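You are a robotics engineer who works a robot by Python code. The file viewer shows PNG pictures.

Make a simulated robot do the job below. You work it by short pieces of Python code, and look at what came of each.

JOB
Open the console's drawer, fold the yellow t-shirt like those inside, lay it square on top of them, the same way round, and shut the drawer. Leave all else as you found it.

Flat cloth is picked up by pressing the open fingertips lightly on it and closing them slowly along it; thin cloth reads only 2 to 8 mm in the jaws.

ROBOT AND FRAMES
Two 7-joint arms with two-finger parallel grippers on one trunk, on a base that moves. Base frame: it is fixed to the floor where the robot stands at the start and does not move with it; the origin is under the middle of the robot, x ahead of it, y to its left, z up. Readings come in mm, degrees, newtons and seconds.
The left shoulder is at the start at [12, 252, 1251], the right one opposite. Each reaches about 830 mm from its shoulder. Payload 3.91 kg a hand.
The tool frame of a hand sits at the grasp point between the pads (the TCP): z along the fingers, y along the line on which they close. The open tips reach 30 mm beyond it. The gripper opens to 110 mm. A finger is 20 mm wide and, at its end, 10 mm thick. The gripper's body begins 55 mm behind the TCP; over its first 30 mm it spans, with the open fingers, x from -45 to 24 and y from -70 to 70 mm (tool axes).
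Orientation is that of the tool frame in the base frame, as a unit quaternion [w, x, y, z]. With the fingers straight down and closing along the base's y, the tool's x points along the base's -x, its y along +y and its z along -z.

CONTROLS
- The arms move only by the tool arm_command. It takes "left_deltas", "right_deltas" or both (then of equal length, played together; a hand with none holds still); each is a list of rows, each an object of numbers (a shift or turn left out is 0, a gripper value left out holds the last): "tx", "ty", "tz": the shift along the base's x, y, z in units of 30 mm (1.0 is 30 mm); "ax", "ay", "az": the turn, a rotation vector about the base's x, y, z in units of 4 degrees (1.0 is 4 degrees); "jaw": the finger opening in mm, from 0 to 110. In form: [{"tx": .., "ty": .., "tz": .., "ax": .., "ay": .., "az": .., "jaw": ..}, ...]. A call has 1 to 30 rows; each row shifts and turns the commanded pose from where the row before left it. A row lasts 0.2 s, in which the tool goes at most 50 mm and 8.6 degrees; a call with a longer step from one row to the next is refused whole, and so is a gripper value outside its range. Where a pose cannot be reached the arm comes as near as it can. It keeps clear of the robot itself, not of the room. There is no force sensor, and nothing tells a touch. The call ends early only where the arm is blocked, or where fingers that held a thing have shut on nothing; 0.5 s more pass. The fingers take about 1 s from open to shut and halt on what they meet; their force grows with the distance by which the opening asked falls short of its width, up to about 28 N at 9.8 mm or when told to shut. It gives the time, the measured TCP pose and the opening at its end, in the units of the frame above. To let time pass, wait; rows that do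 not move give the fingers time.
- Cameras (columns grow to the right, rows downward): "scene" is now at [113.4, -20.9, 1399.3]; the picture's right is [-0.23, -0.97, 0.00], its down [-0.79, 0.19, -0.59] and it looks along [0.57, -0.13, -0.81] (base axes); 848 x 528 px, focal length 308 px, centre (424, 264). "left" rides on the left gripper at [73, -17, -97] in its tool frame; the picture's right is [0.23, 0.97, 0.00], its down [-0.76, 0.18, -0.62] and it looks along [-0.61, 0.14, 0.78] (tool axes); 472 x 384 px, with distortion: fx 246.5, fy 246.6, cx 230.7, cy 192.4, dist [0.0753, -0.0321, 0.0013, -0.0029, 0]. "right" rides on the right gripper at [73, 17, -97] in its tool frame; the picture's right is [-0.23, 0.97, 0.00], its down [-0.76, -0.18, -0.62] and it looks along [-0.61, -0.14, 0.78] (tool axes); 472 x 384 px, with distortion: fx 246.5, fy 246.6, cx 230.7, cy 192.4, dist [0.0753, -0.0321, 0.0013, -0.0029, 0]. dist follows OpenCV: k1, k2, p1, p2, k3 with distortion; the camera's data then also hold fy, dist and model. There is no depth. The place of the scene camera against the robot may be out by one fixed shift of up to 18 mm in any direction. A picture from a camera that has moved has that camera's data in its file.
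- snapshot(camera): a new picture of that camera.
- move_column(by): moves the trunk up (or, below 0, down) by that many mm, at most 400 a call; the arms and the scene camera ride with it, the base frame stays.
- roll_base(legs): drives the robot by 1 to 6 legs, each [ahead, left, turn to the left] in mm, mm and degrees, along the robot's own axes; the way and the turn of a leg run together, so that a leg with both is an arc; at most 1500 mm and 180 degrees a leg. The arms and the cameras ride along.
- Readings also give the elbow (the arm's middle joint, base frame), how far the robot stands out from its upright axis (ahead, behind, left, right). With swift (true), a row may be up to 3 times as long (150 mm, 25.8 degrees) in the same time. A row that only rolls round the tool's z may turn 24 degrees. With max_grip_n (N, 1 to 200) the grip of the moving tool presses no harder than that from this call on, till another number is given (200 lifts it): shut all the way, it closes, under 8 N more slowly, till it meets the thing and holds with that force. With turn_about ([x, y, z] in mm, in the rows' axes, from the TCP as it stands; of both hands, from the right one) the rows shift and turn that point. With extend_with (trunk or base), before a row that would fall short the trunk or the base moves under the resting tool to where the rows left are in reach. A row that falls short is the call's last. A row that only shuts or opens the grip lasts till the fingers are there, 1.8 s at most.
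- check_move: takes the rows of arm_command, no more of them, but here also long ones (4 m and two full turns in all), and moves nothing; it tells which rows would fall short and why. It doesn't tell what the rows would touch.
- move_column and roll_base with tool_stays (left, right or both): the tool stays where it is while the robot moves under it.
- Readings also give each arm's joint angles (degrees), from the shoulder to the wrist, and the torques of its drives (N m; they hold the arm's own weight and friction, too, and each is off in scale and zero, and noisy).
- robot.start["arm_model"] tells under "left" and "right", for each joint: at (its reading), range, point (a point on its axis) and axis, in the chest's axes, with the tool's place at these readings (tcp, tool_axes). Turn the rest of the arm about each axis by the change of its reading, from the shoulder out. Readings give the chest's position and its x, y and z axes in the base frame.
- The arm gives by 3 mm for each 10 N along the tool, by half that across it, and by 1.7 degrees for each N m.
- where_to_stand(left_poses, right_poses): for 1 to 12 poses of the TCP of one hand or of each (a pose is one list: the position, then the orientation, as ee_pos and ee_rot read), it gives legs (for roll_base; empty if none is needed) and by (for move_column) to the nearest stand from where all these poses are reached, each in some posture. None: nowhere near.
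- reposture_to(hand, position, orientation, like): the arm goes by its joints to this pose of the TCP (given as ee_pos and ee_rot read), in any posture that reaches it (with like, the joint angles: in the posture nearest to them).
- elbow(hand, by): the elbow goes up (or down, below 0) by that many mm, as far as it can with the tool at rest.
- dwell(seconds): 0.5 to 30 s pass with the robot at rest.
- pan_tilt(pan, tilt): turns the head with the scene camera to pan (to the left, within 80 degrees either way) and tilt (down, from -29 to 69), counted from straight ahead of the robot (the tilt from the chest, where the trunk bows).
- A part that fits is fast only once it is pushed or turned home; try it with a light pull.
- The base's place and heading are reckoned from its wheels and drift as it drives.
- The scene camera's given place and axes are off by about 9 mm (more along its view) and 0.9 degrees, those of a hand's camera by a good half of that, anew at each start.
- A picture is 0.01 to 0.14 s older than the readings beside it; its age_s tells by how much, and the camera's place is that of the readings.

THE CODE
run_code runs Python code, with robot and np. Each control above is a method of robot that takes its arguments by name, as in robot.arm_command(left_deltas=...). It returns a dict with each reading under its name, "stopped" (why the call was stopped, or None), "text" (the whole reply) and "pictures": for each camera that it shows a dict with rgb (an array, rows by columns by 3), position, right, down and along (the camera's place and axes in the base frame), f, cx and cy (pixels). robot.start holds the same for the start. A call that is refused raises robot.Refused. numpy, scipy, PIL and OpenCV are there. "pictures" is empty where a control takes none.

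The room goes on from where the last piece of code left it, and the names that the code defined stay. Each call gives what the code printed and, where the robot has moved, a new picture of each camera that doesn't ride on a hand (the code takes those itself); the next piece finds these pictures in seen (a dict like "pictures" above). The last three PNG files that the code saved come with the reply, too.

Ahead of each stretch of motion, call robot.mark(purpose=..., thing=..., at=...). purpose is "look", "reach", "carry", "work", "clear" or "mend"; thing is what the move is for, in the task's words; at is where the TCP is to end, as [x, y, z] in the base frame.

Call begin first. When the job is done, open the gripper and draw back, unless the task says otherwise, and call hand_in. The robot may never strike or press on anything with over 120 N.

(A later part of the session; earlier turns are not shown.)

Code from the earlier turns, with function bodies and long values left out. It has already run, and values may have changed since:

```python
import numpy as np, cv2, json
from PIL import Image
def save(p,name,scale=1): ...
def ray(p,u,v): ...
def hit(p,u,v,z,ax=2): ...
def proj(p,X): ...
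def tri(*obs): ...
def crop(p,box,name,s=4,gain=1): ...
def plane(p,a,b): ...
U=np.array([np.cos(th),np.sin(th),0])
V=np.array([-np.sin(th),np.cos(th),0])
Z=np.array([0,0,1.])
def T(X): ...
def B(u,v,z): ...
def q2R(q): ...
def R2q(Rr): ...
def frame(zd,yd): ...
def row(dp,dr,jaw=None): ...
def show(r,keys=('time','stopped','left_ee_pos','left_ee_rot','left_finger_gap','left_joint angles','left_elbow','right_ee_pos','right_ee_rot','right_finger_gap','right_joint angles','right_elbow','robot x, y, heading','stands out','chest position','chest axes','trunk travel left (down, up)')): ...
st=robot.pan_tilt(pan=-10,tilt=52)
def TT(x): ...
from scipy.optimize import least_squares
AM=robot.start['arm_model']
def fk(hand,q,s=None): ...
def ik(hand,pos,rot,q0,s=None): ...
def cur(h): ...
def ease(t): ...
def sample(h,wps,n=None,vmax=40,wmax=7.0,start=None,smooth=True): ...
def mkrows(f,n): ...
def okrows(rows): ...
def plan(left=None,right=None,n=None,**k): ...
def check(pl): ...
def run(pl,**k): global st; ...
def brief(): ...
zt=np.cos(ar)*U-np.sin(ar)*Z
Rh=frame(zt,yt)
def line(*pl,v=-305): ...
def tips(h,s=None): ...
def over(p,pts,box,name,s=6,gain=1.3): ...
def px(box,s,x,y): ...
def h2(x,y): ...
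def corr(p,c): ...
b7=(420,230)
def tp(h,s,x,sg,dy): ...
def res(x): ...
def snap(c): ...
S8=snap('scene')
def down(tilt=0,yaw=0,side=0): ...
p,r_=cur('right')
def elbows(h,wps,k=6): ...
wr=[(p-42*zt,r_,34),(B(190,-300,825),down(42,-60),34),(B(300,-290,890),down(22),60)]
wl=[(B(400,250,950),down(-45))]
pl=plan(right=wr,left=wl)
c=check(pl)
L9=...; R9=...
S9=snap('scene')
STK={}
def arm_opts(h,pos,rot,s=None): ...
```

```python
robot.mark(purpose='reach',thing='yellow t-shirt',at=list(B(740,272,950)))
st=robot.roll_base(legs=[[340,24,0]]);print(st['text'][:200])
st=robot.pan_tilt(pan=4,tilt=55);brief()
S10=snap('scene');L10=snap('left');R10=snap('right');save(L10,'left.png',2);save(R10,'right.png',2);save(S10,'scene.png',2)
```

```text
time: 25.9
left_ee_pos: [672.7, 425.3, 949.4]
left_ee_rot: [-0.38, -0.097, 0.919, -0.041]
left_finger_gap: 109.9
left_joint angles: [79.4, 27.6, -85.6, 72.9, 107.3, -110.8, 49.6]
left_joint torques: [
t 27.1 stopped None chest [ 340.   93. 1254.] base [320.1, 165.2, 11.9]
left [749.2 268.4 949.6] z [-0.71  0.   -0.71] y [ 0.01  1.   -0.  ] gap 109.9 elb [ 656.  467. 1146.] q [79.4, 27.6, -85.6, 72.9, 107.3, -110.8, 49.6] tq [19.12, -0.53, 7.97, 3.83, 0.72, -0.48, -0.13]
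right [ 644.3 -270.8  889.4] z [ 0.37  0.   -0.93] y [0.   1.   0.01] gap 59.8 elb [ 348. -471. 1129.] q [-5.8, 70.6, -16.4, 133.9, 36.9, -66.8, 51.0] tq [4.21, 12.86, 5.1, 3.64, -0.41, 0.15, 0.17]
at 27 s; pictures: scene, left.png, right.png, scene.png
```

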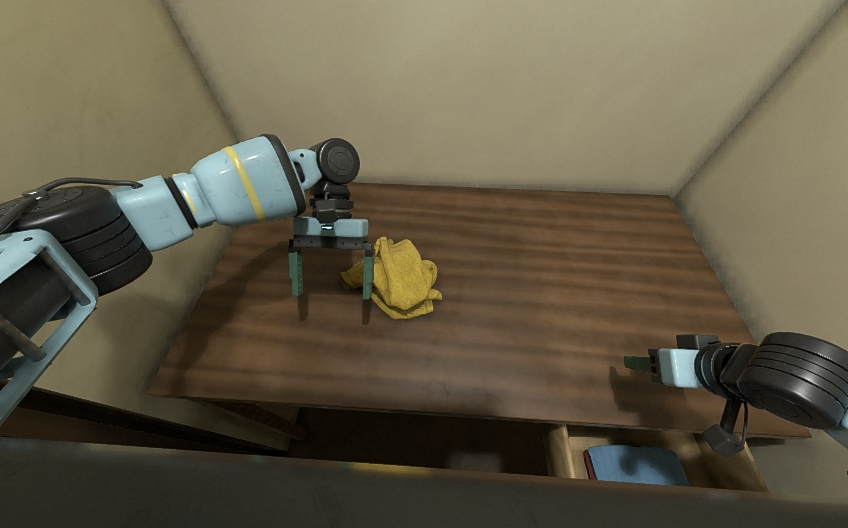

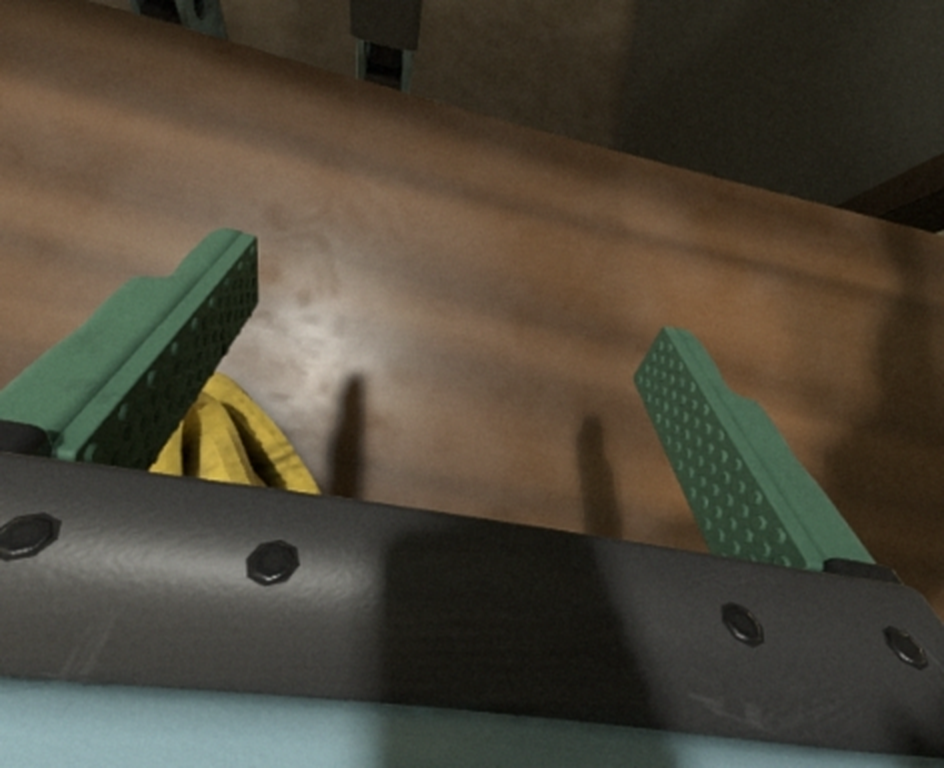

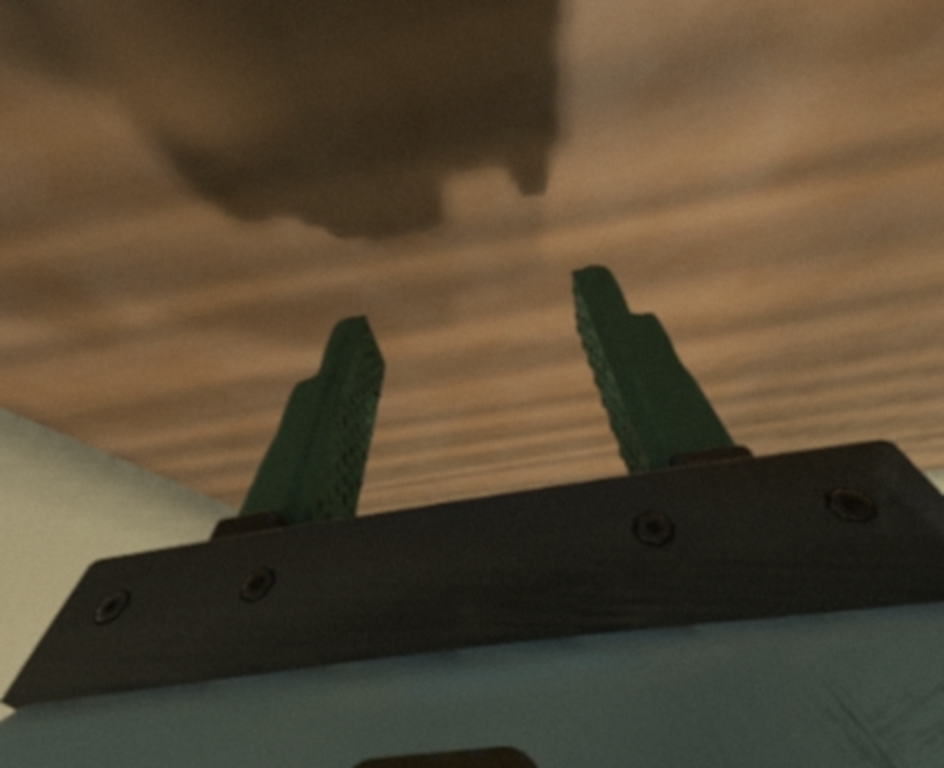

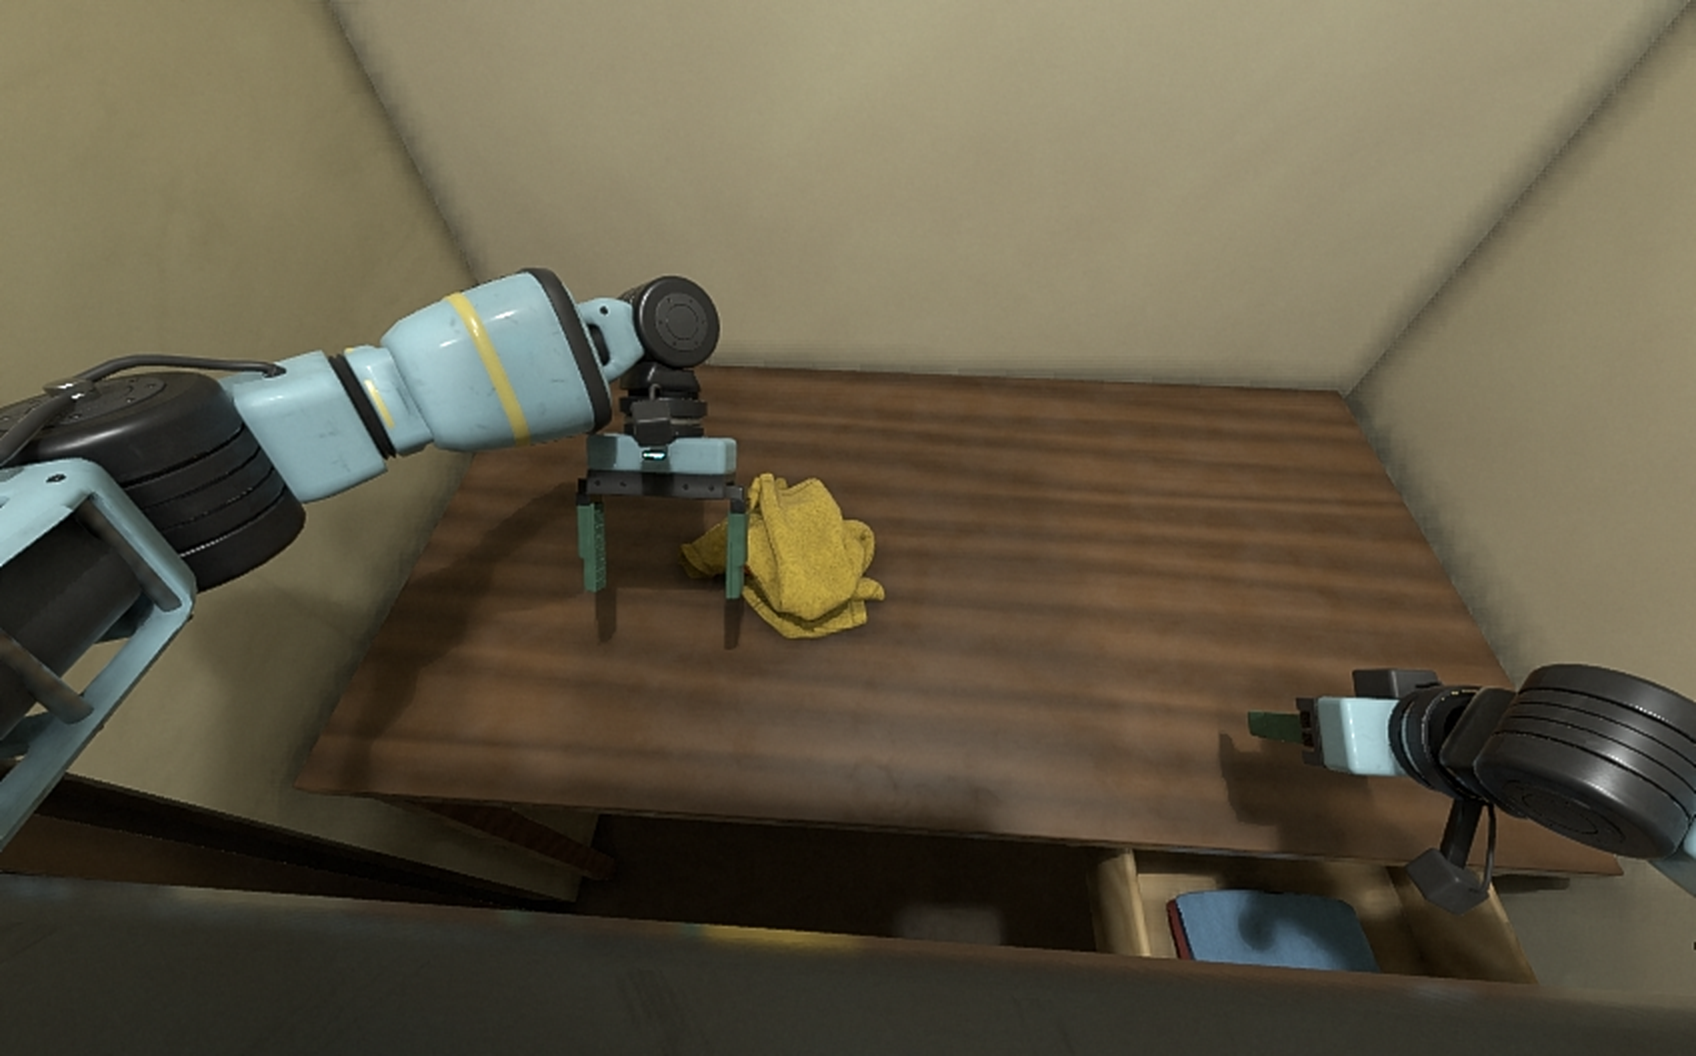

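```python
ZT=799.
def ortho(p,name=None,z=None,ur=(540,1160),vr=(-300,560),s=1.6,gain=1.25,grid=50,marks=(),n=1):
    z=ZT+4 if z is None else z
    H_=int((ur[1]-ur[0])*s);W_=int((vr[1]-vr[0])*s)
    uu=ur[1]-np.arange(H_)/s;vv=vr[1]-np.arange(W_)/s
    X=uu[:,None,None]*U+vv[None,:,None]*V+z*Z
    uv=proj(p,X.reshape(-1,3)).reshape(H_,W_,2).astype(np.float32)
    behind=((X-p['position'])@p['along'])<0.45*np.linalg.norm(X-p['position'],axis=2)
    im=cv2.remap(p['rgb'].astype(np.float32),uv[...,0],uv[...,1],cv2.INTER_CUBIC);im[behind]=0
    im=np.clip(im*gain,0,255).astype(np.uint8).copy()
    if grid:
        for u in range(int(np.ceil(ur[0]/grid)*grid),int(ur[1]),grid):
            y=int((ur[1]-u)*s);cv2.putText(im,str(u),(2,y+4),0,0.45,(255,255,255),1)
            for v in range(int(np.ceil(vr[0]/grid)*grid),int(vr[1]),grid):
                x=int((vr[1]-v)*s);cv2.drawMarker(im,(x,y),(0,200,255),cv2.MARKER_CROSS,5,1)
        for v in range(int(np.ceil(vr[0]/grid)*grid),int(vr[1]),grid):
            cv2.putText(im,str(v),(int((vr[1]-v)*s)-14,12),0,0.45,(255,255,255),1)
    for u,v in marks: cv2.circle(im,(int((vr[1]-v)*s),int((ur[1]-u)*s)),5,(255,0,0),2)
    if name: Image.fromarray(im).save(name)
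    return im
def avg(c,n=6):
    ps=[snap(c) for _ in range(n)];q=dict(ps[-1]);q['rgb']=np.mean([p['rgb'] for p in ps],0).astype(np.uint8);return q
print([T(hit(S10,*h2(*a),ZT)) for a in((295,788),(900,829),(1622,874),(720,365),(1340,391))])
print([T(hit(L10,*h2(*a),ZT)) for a in((100,8),(600,146),(937,232))])
print([T(hit(S9,*h2(*a),ZT)) for a in((281,622),(1238,488),(414,319),(1063,259))])
S10=avg('scene',4)
crop(S10,(330,225,455,330),'a.png',10,1.4)
ortho(S10,'b.png',z=815,ur=(700,1020),vr=(0,380),s=3)
```

```text
[array([576., 612., 799.]), array([570.,  59., 799.]), array([ 566., -543.,  799.]), array([1173.,  323.,  799.]), array([1153., -547.,  799.])]
[array([576.,  82., 799.]), array([577., 350., 799.]), array([579., 583., 799.])]
[array([578., 615., 799.]), array([ 561., -537.,  799.]), array([1179.,  617.,  799.]), array([1147., -541.,  799.])]
at 27 s; pictures: a.png, b.png
```

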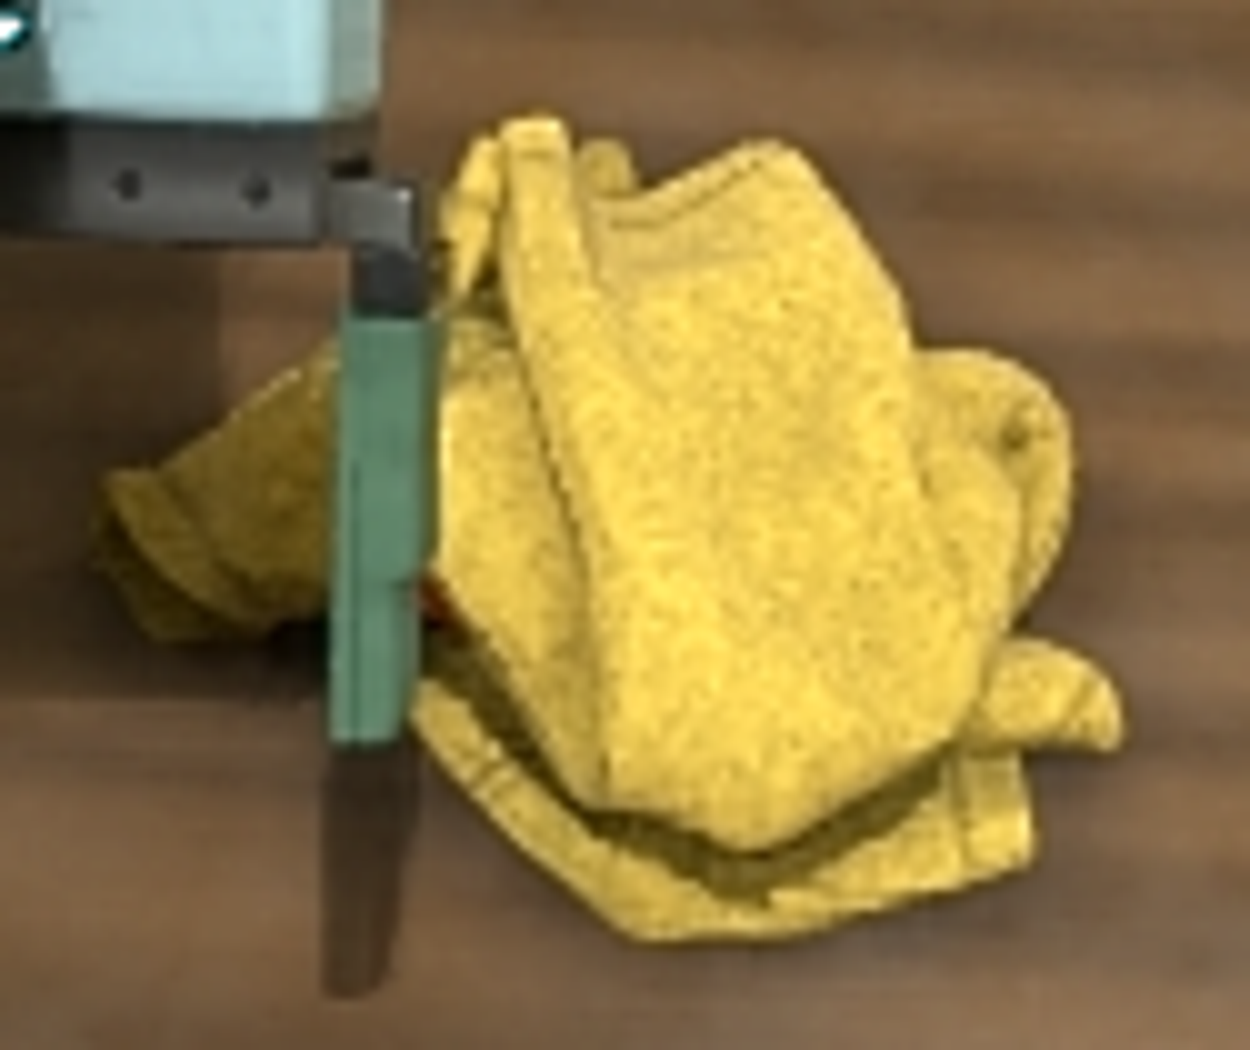

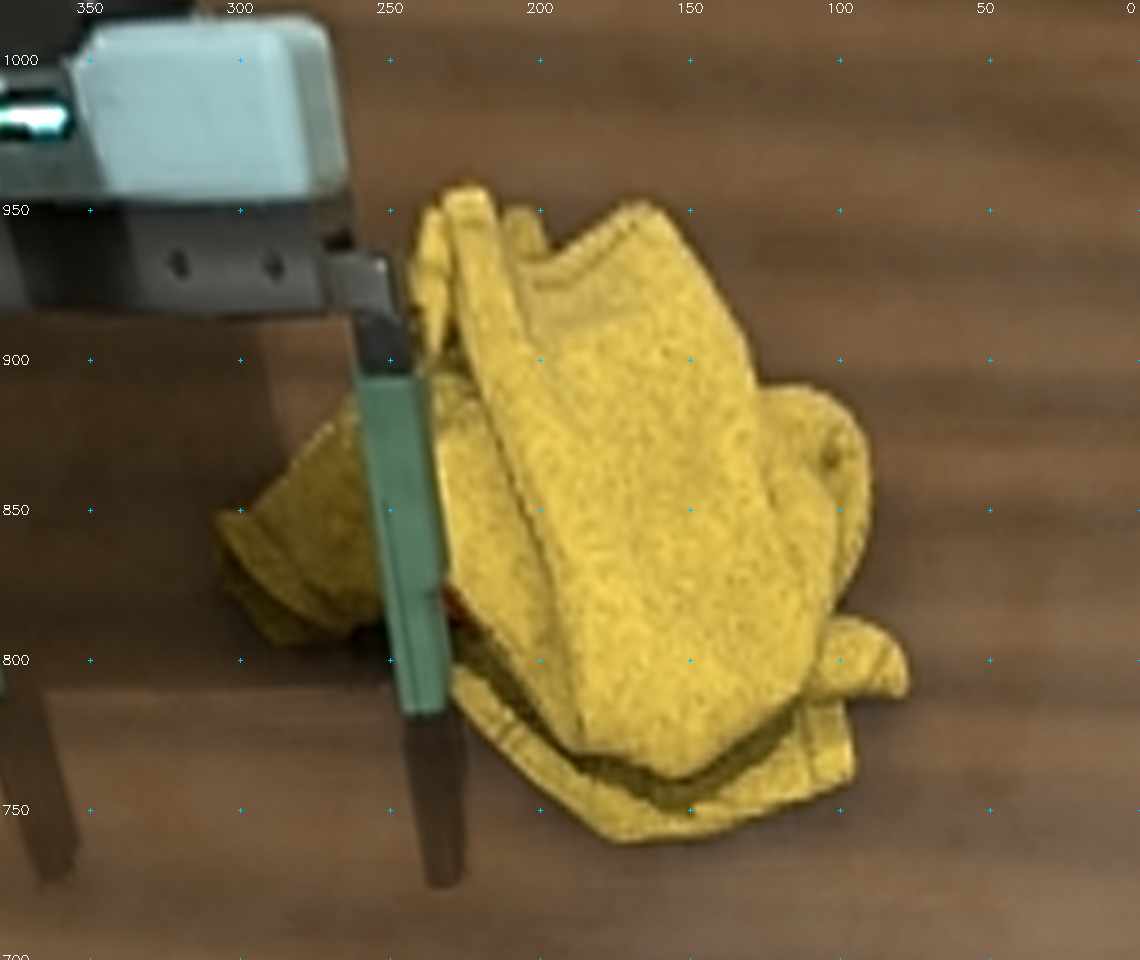

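```python
wl=[(B(790,255,955),down(15),45)];wr=[(B(770,30,950),down(15),45)]
pl=plan(left=wl,right=wr);c=check(pl);print(c);elbows('left',wl,2);elbows('right',wr,2)
robot.mark(purpose='reach',thing='yellow t-shirt',at=list(B(790,255,955)))
if c[1].startswith('every'): run(pl);brief()
S11=snap('scene');L11=snap('left');R11=snap('right')
def hand_img(p,name,s=3,gain=1.3,box=(0,0,472,300)):
    crop(p,box,name,s,gain);Image.open(name).rotate(180).save(name)
hand_img(L11,'left.png');hand_img(R11,'right.png')
```

```text
(10, 'every row is in reach')
   left [749. 268. 950.] [  79.   28.  -86.   73.  107. -111.   50.] 0.0 elb [ 656.  467. 1146.]
   left [770. 262. 952.] [ 82.  36. -85.  95.  88. -93.  60.] 0.0 elb [ 640.  512. 1166.]
   left [790. 255. 955.] [ 81.  41. -87. 113.  59. -82.  74.] 0.0 elb [ 622.  539. 1166.]
   right [ 644. -271.  889.] [ -6.  71. -16. 134.  37. -67.  51.] 0.0 elb [ 347. -471. 1130.]
   right [ 707. -120.  920.] [  29.   37.  -38.  129.   30. -102.   51.] 0.0 elb [ 465. -348.  997.]
   right [770.  30. 950.] [  47.   11.  -49.  107.   25. -112.   55.] 0.0 elb [ 570. -202.  998.]
t 29.6 stopped None chest [ 339.   92. 1255.] base [320.1, 165.2, 11.9]
left [789.6 255.1 954.9] z [ 0.26  0.   -0.97] y [0. 1. 0.] gap 44.9 elb [ 628.  538. 1189.] q [86.8, 41.3, -94.6, 112.9, 61.3, -78.2, 76.3] tq [16.07, 0.12, 9.01, 3.55, 0.11, -0.04, -0.15]
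right [769.6  30.1 950.7] z [ 0.26 -0.   -0.97] y [ 0.  1. -0.] gap 43.7 elb [ 568. -200.  997.] q [46.1, 10.1, -48.3, 107.2, 24.5, -112.9, 54.1] tq [13.81, -0.06, 4.2, 5.23, -0.31, 0.13, 0.16]
at 30 s; pictures: scene, left.png, right.png
```

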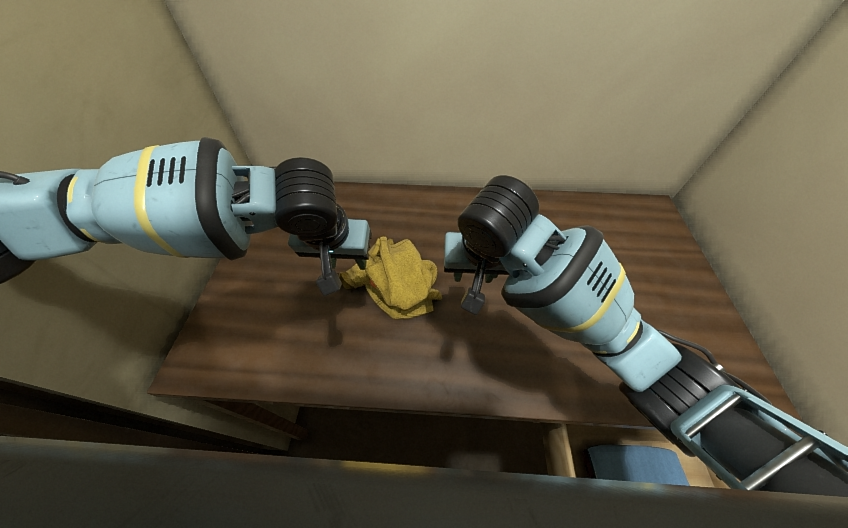

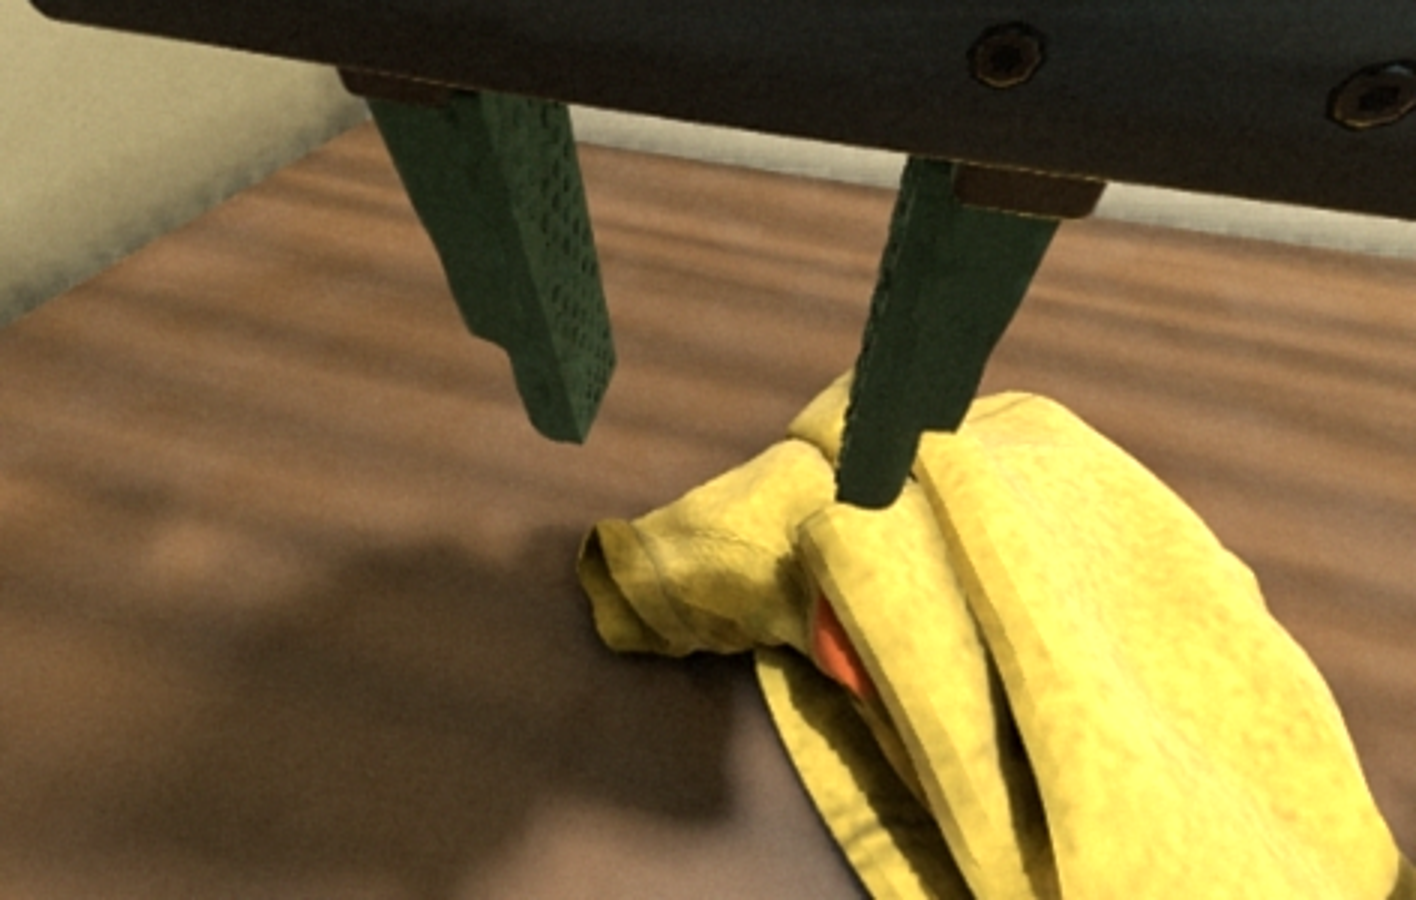

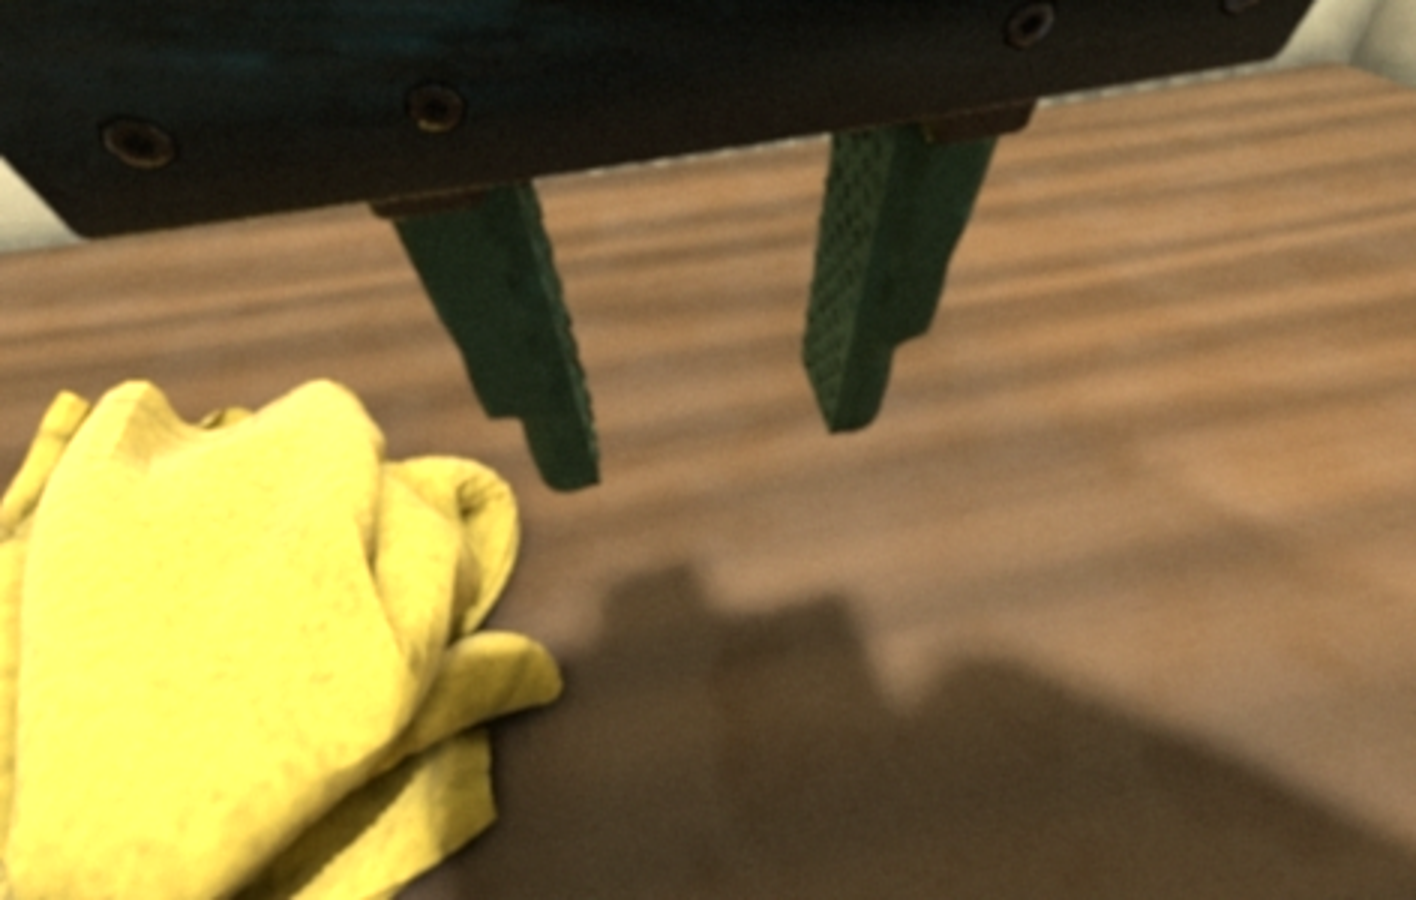

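```python
def enh(p,box,name,s=5,rot=False,sharp=1.5):
    a=p['rgb'][box[1]:box[3],box[0]:box[2]].astype(np.float32)
    g=a[...,0]*.5+a[...,1]*.5
    bl=cv2.GaussianBlur(g,(0,0),8)
    k=(170/(bl+25))[...,None]**0.7
    a=a*k
    a=cv2.resize(a,None,fx=s,fy=s,interpolation=cv2.INTER_CUBIC)
    a=a+sharp*(a-cv2.GaussianBlur(a,(0,0),s*1.5))
    im=Image.fromarray(np.clip(a,0,255).astype(np.uint8))
    (im.rotate(180) if rot else im).save(name)
L11=avg('left',4);R11=avg('right',4);S11=avg('scene',4)
enh(L11,(0,0,290,190),'left.png',5,True);enh(R11,(270,0,472,190),'right.png',6,True);enh(S11,(335,228,450,326),'a.png',10)
```

```text
at 30 s; pictures: left.png, right.png, a.png
```

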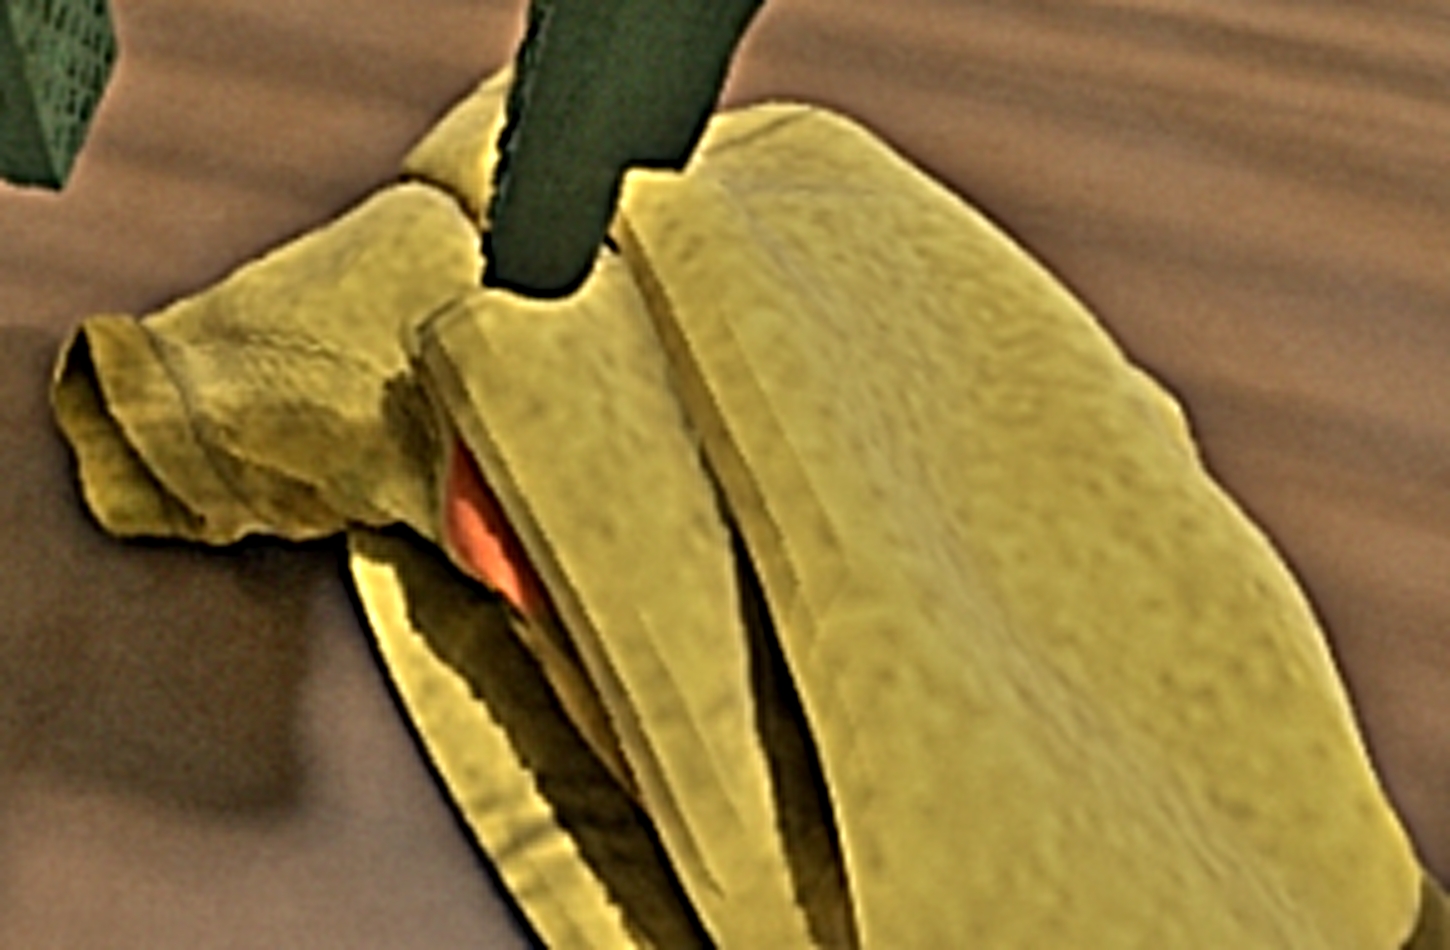

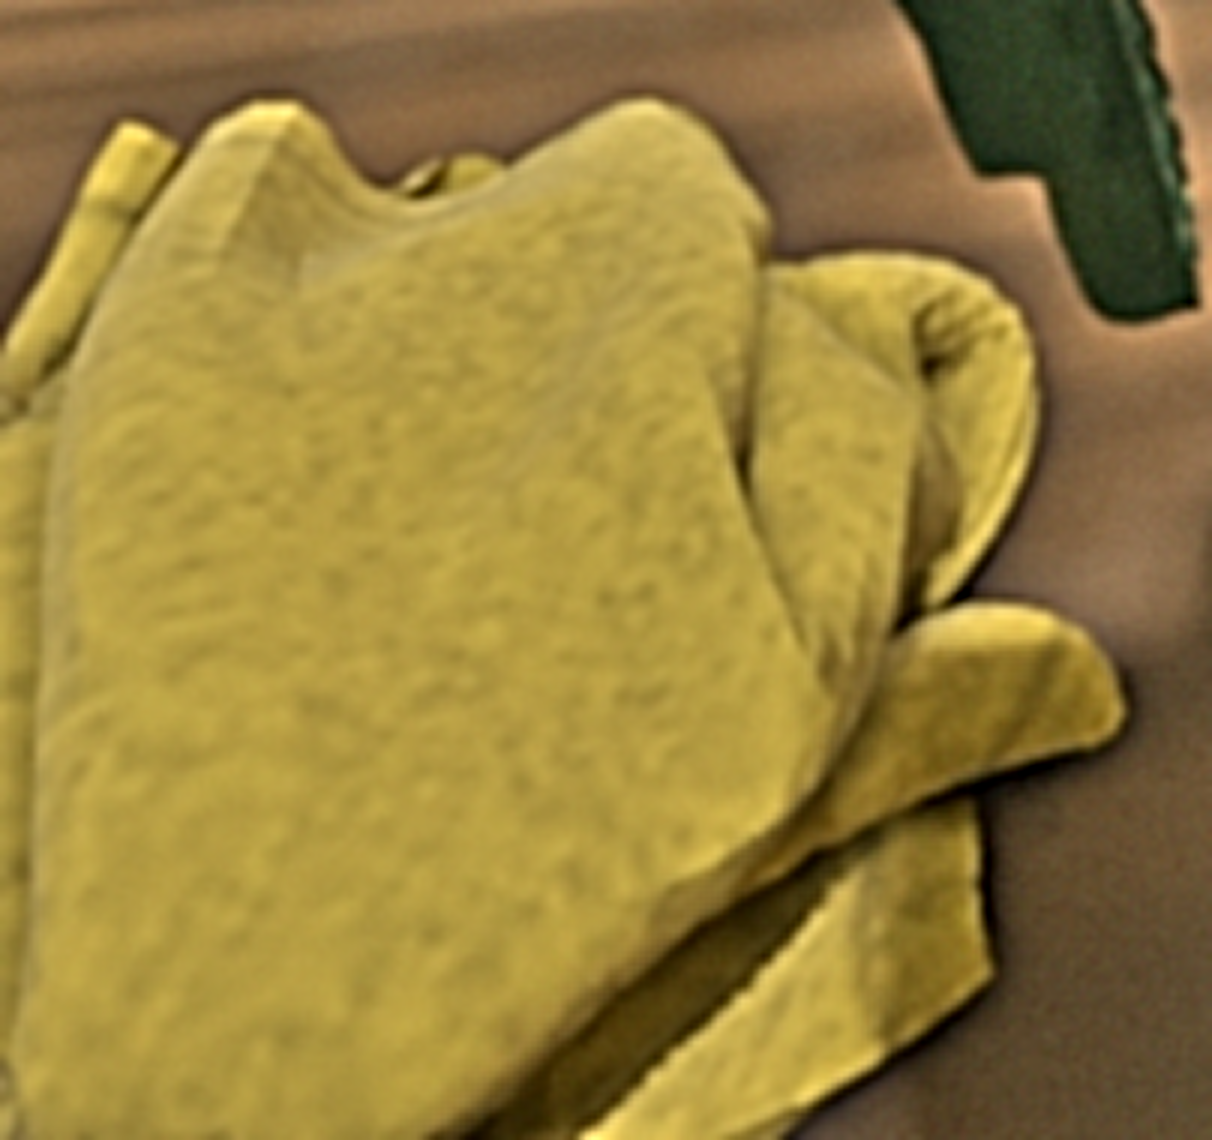

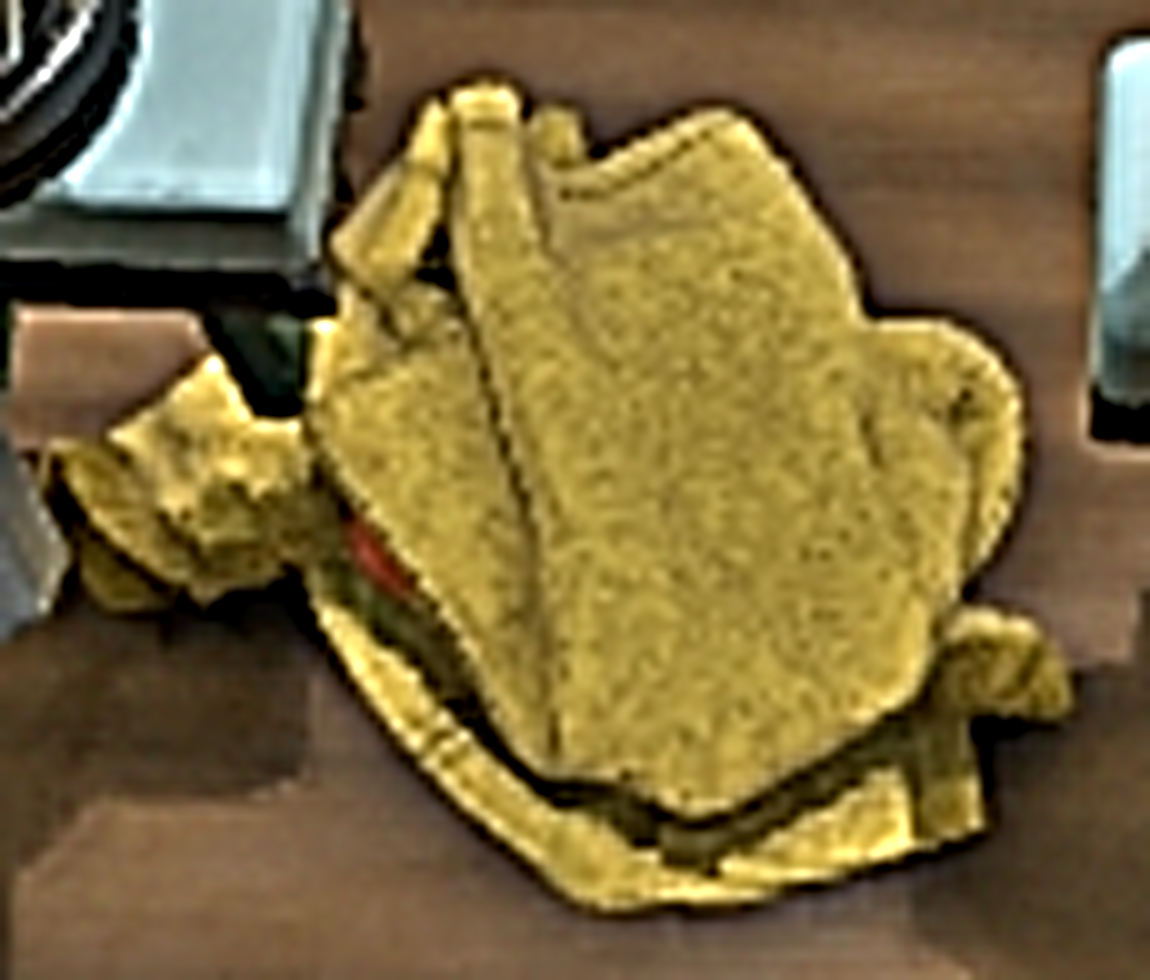

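```python
def pr(box,s,x,y): # pixel of a picture that was cropped, scaled and turned by 180
    return (box[2]-x/s-0.5,box[3]-y/s-0.5)
bs=(335,228);bl=(0,0,290,190);br=(270,0,472,190)
def TT(x): X=x[0];return np.array([X@U,X@V,X[2]]).round(1),x[1]
print('R corner',TT(tri((S11,*px(bs,10,985,828)),(R11,*pr(br,6,993,970)))))
print('R bump tip',TT(tri((S11,*px(bs,10,1068,715)),(R11,*pr(br,6,1120,735)))))
print('L cuff apex',TT(tri((S11,*px(bs,10,60,445)),(L11,*pr(bl,5,85,320)))))
print('L cuff low corner',TT(tri((S11,*px(bs,10,112,610)),(L11,*pr(bl,5,108,535)))))
print('L cuff up corner',TT(tri((S11,*px(bs,10,170,597)),(L11,*pr(bl,5,205,528)))))
print('red',TT(tri((S11,*px(bs,10,378,555)),(L11,*pr(bl,5,490,540)))))
print('seam',TT(tri((S11,*px(bs,10,430,755)),(L11,*pr(bl,5,490,850)))))
print('top far',TT(tri((S11,*px(bs,10,728,112)),(L11,*pr(bl,5,805,103)),(R11,*pr(br,6,650,100)))))
print('far left tip',TT(tri((S11,*px(bs,10,435,100)),(R11,*pr(br,6,128,122)))))
a=ortho(S11,z=803,ur=(700,1000),vr=(30,350),s=2.2);b=ortho(L11,z=803,ur=(700,1000),vr=(30,350),s=2.2,gain=1);c=ortho(R11,z=803,ur=(700,1000),vr=(30,350),s=2.2,gain=1)
Image.fromarray(np.hstack([a,b,c])).save('a.png')
```

```text
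R corner (array([764.7,  95. , 809.8]), [0.7, 0.7])
R bump tip (array([792. ,  77.9, 809. ]), [0.1, 0.1])
L cuff apex (array([814.9, 288.7, 864.8]), [0.0, 0.0])
L cuff low corner (array([802.6, 283.5, 823. ]), [2.1, 2.1])
L cuff up corner (array([791.9, 263.5, 849.9]), [3.0, 3.0])
red (array([801.1, 222.1, 851.9]), [1.6, 1.6])
seam (array([781. , 214.3, 803.3]), [1.9, 1.9])
top far (array([934.7, 161.1, 835.5]), [0.7, 2.4, 2.4])
far left tip (array([906.9, 223.5, 868.1]), [1.1, 1.1])
at 30 s; pictures: none, as the robot has not moved
```

```python
def tipto(u,v,z,rot): return B(u,v,z)-rot.apply([0,0,30])
RL=down(0,-41,-10);RR=down(0,8)
wl=[(tipto(812,270,885,RL),RL,64)];wr=[(tipto(764,110,850,RR)+B(0,-15,30),RR,52),(tipto(764,110,822,RR),RR,52)]
pl=plan(left=wl,right=wr,vmax=25);c=check(pl);print(c);elbows('left',wl,2);elbows('right',wr,2)
robot.mark(purpose='reach',thing="yellow t-shirt's sleeves",at=list(tipto(764,110,800,RR)))
if c[1].startswith('every'): run(pl);brief()
def look(n=1,sbox=(250,170,550,370),ss=4):
    global Sx,Lx,Rx
    Sx=avg('scene',n);Lx=avg('left',n);Rx=avg('right',n)
    hand_img(Lx,'left.png',2,1.15,(0,0,472,300));hand_img(Rx,'right.png',2,1.15,(0,0,472,300))
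    Image.fromarray(np.hstack([np.array(Image.open('left.png')),np.array(Image.open('right.png'))])).save('hands.png')
    crop(Sx,sbox,'scene.png',ss,1.3)
    import os;os.remove('left.png');os.remove('right.png')
look()
```

```text
(7, 'every row is in reach')
   left [790. 255. 955.] [ 87.  41. -95. 113.  61. -78.  76.] 0.0 elb [ 628.  537. 1189.]
   left [801. 265. 935.] [ 86.  43. -95. 106.  71. -70.  46.] 0.0 elb [ 621.  546. 1187.]
   left [812. 275. 915.] [ 84.  42. -95.  96.  83. -68.  14.] 0.0 elb [ 624.  540. 1179.]
   right [770.  30. 951.] [  46.   10.  -48.  107.   25. -113.   54.] 0.0 elb [ 568. -200.  997.]
   right [764.  87. 921.] [  49.    1.  -50.   91.   30. -113.   49.] 0.0 elb [ 581. -146. 1006.]
   right [764. 110. 852.] [  47.   -2.  -53.   79.   29. -103.   46.] 0.0 elb [ 571. -127.  998.]
t 31.7 stopped None chest [ 340.   92. 1254.] base [320.1, 165.2, 11.9]
left [812.2 274.9 914.5] z [ 0.   -0.18 -0.98] y [ 0.66  0.74 -0.13] gap 64.8 elb [ 624.  541. 1180.] q [84.8, 42.0, -94.9, 95.9, 83.0, -68.0, 13.9] tq [17.71, 0.38, 9.04, 3.6, 0.28, 0.03, -0.07]
right [763.9 109.8 851. ] z [ 0.    0.01 -1.  ] y [-0.14  0.99  0.01] gap 52.8 elb [ 597. -150. 1020.] q [53.6, 2.3, -63.4, 79.2, 39.9, -98.0, 52.6] tq [15.4, -2.65, 4.45, 5.4, -0.17, -0.1, 0.24]
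at 32 s; pictures: scene, hands.png, scene.png
```

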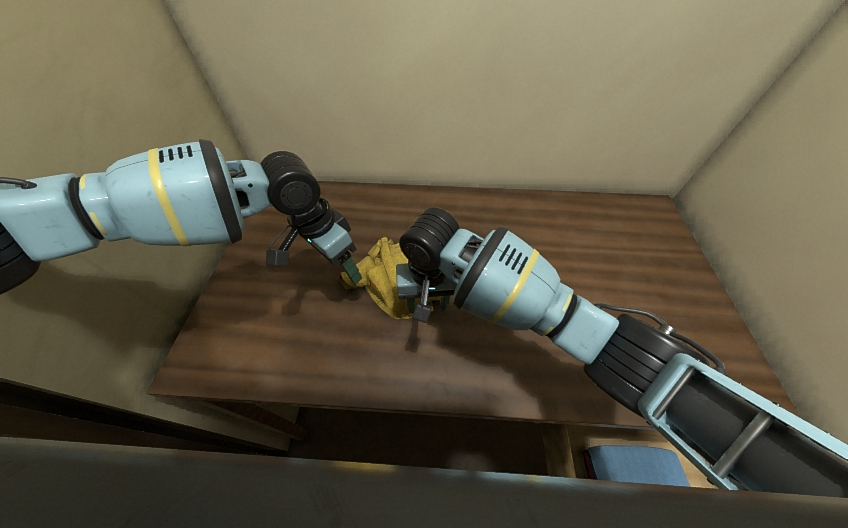

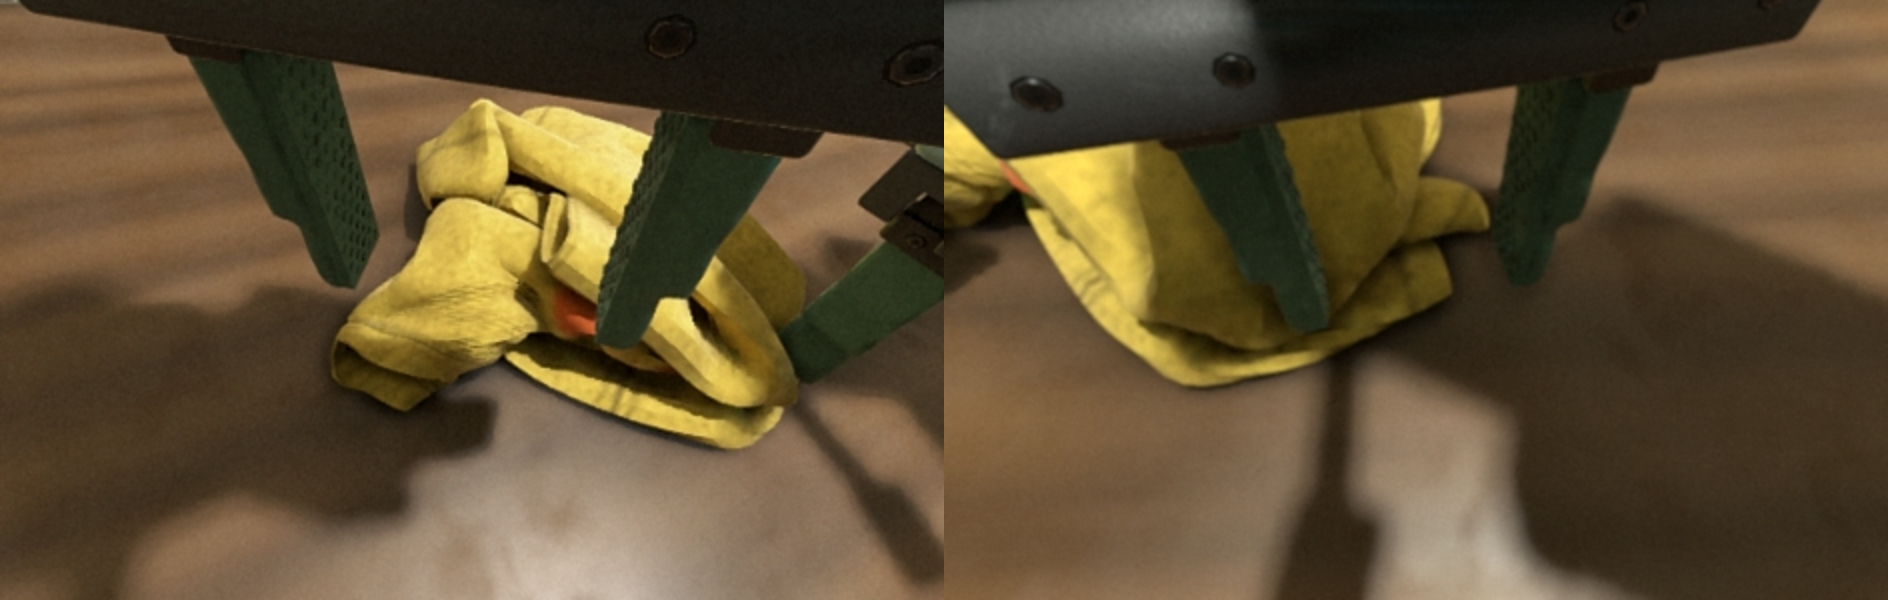

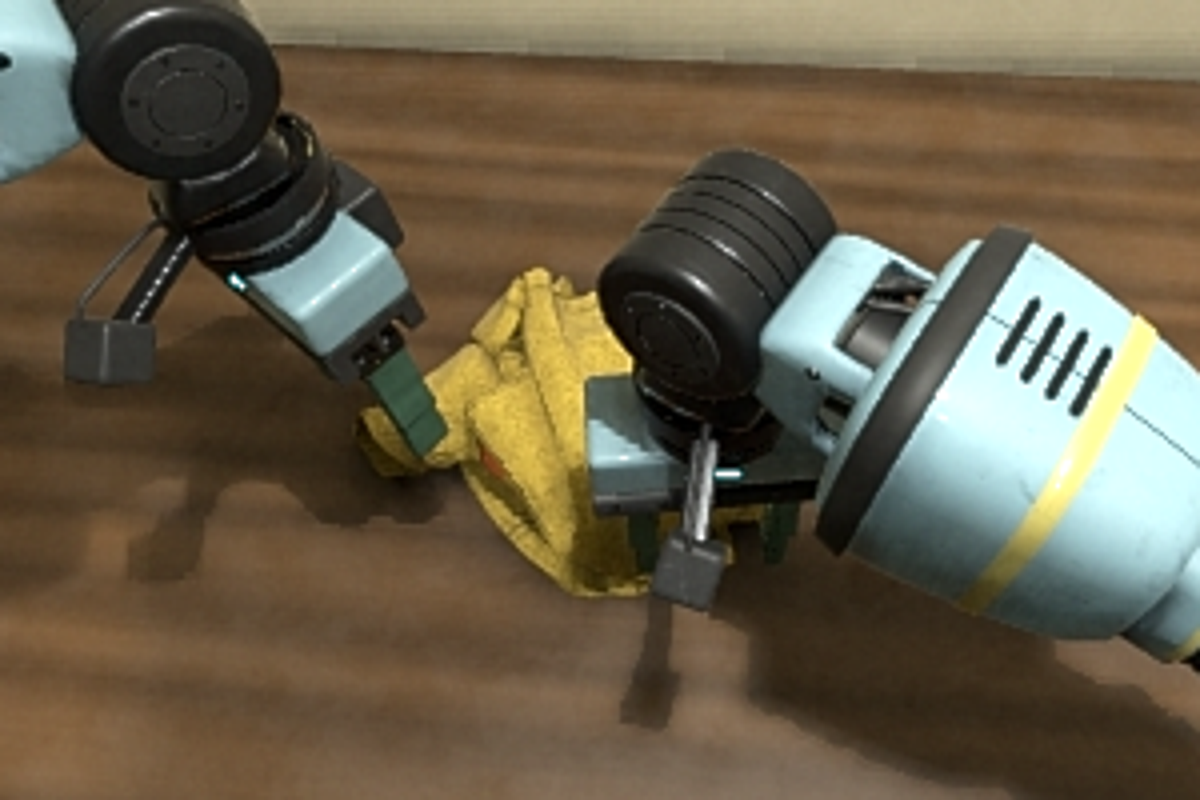

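```python
def hl(x,y): return (472-x/2-.5,300-y/2-.5)
def hr(x,y): return hl(x-944,y)
print('R corner',TT(tri((S11,*px(bs,10,985,828)),(R11,*pr(br,6,993,970)),(Rx,*hr(1451,294)))))
print('R bump tip',TT(tri((S11,*px(bs,10,1068,715)),(R11,*pr(br,6,1120,735)),(Rx,*hr(1488,228)))))
print('L apex',TT(tri((S11,*px(bs,10,60,445)),(L11,*pr(bl,5,85,320)),(Lx,*hl(341,330)))))
print('L low',TT(tri((S11,*px(bs,10,112,610)),(L11,*pr(bl,5,108,535)),(Lx,*hl(406,410)))))
print('L up',TT(tri((S11,*px(bs,10,170,597)),(L11,*pr(bl,5,205,528)),(Lx,*hl(448,382)))))
print('seam',TT(tri((S11,*px(bs,10,430,755)),(L11,*pr(bl,5,490,850)),(Lx,*hl(622,402)),(Rx,*hr(1082,281)))))
print('kink',TT(tri((S11,*px(bs,10,590,905)),(Lx,*hl(745,447)),(Rx,*hr(1185,385)))))
print([T(hit(Rx,*hr(*a),806)) for a in((1451,294),(1400,320),(1350,346),(1300,370),(1435,240))])
enh(Lx,(150,60,330,260),'a.png',5,True);enh(Rx,(180,80,472,260),'b.png',5,True)
```

```text
R corner (array([768.2,  96.3, 802.3]), [1.6, 0.7, 1.0])
R bump tip (array([797.7,  78.9, 798.4]), [1.2, 0.7, 0.6])
L apex (array([841.8, 301.5, 828.2]), [2.7, 1.0, 2.8])
L low (array([812. , 287.4, 808.2]), [3.4, 1.4, 2.5])
L up (array([811. , 270.8, 818.8]), [5.0, 3.2, 2.7])
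seam (array([777.6, 212.6, 814.3]), [3.9, 2.2, 3.9, 0.4])
kink (array([744.1, 175. , 810.6]), [1.9, 3.8, 1.9])
[array([766.,  98., 806.]), array([758., 115., 806.]), array([751., 131., 806.]), array([745., 145., 806.]), array([788., 101., 806.])]
at 32 s; pictures: a.png, b.png
```

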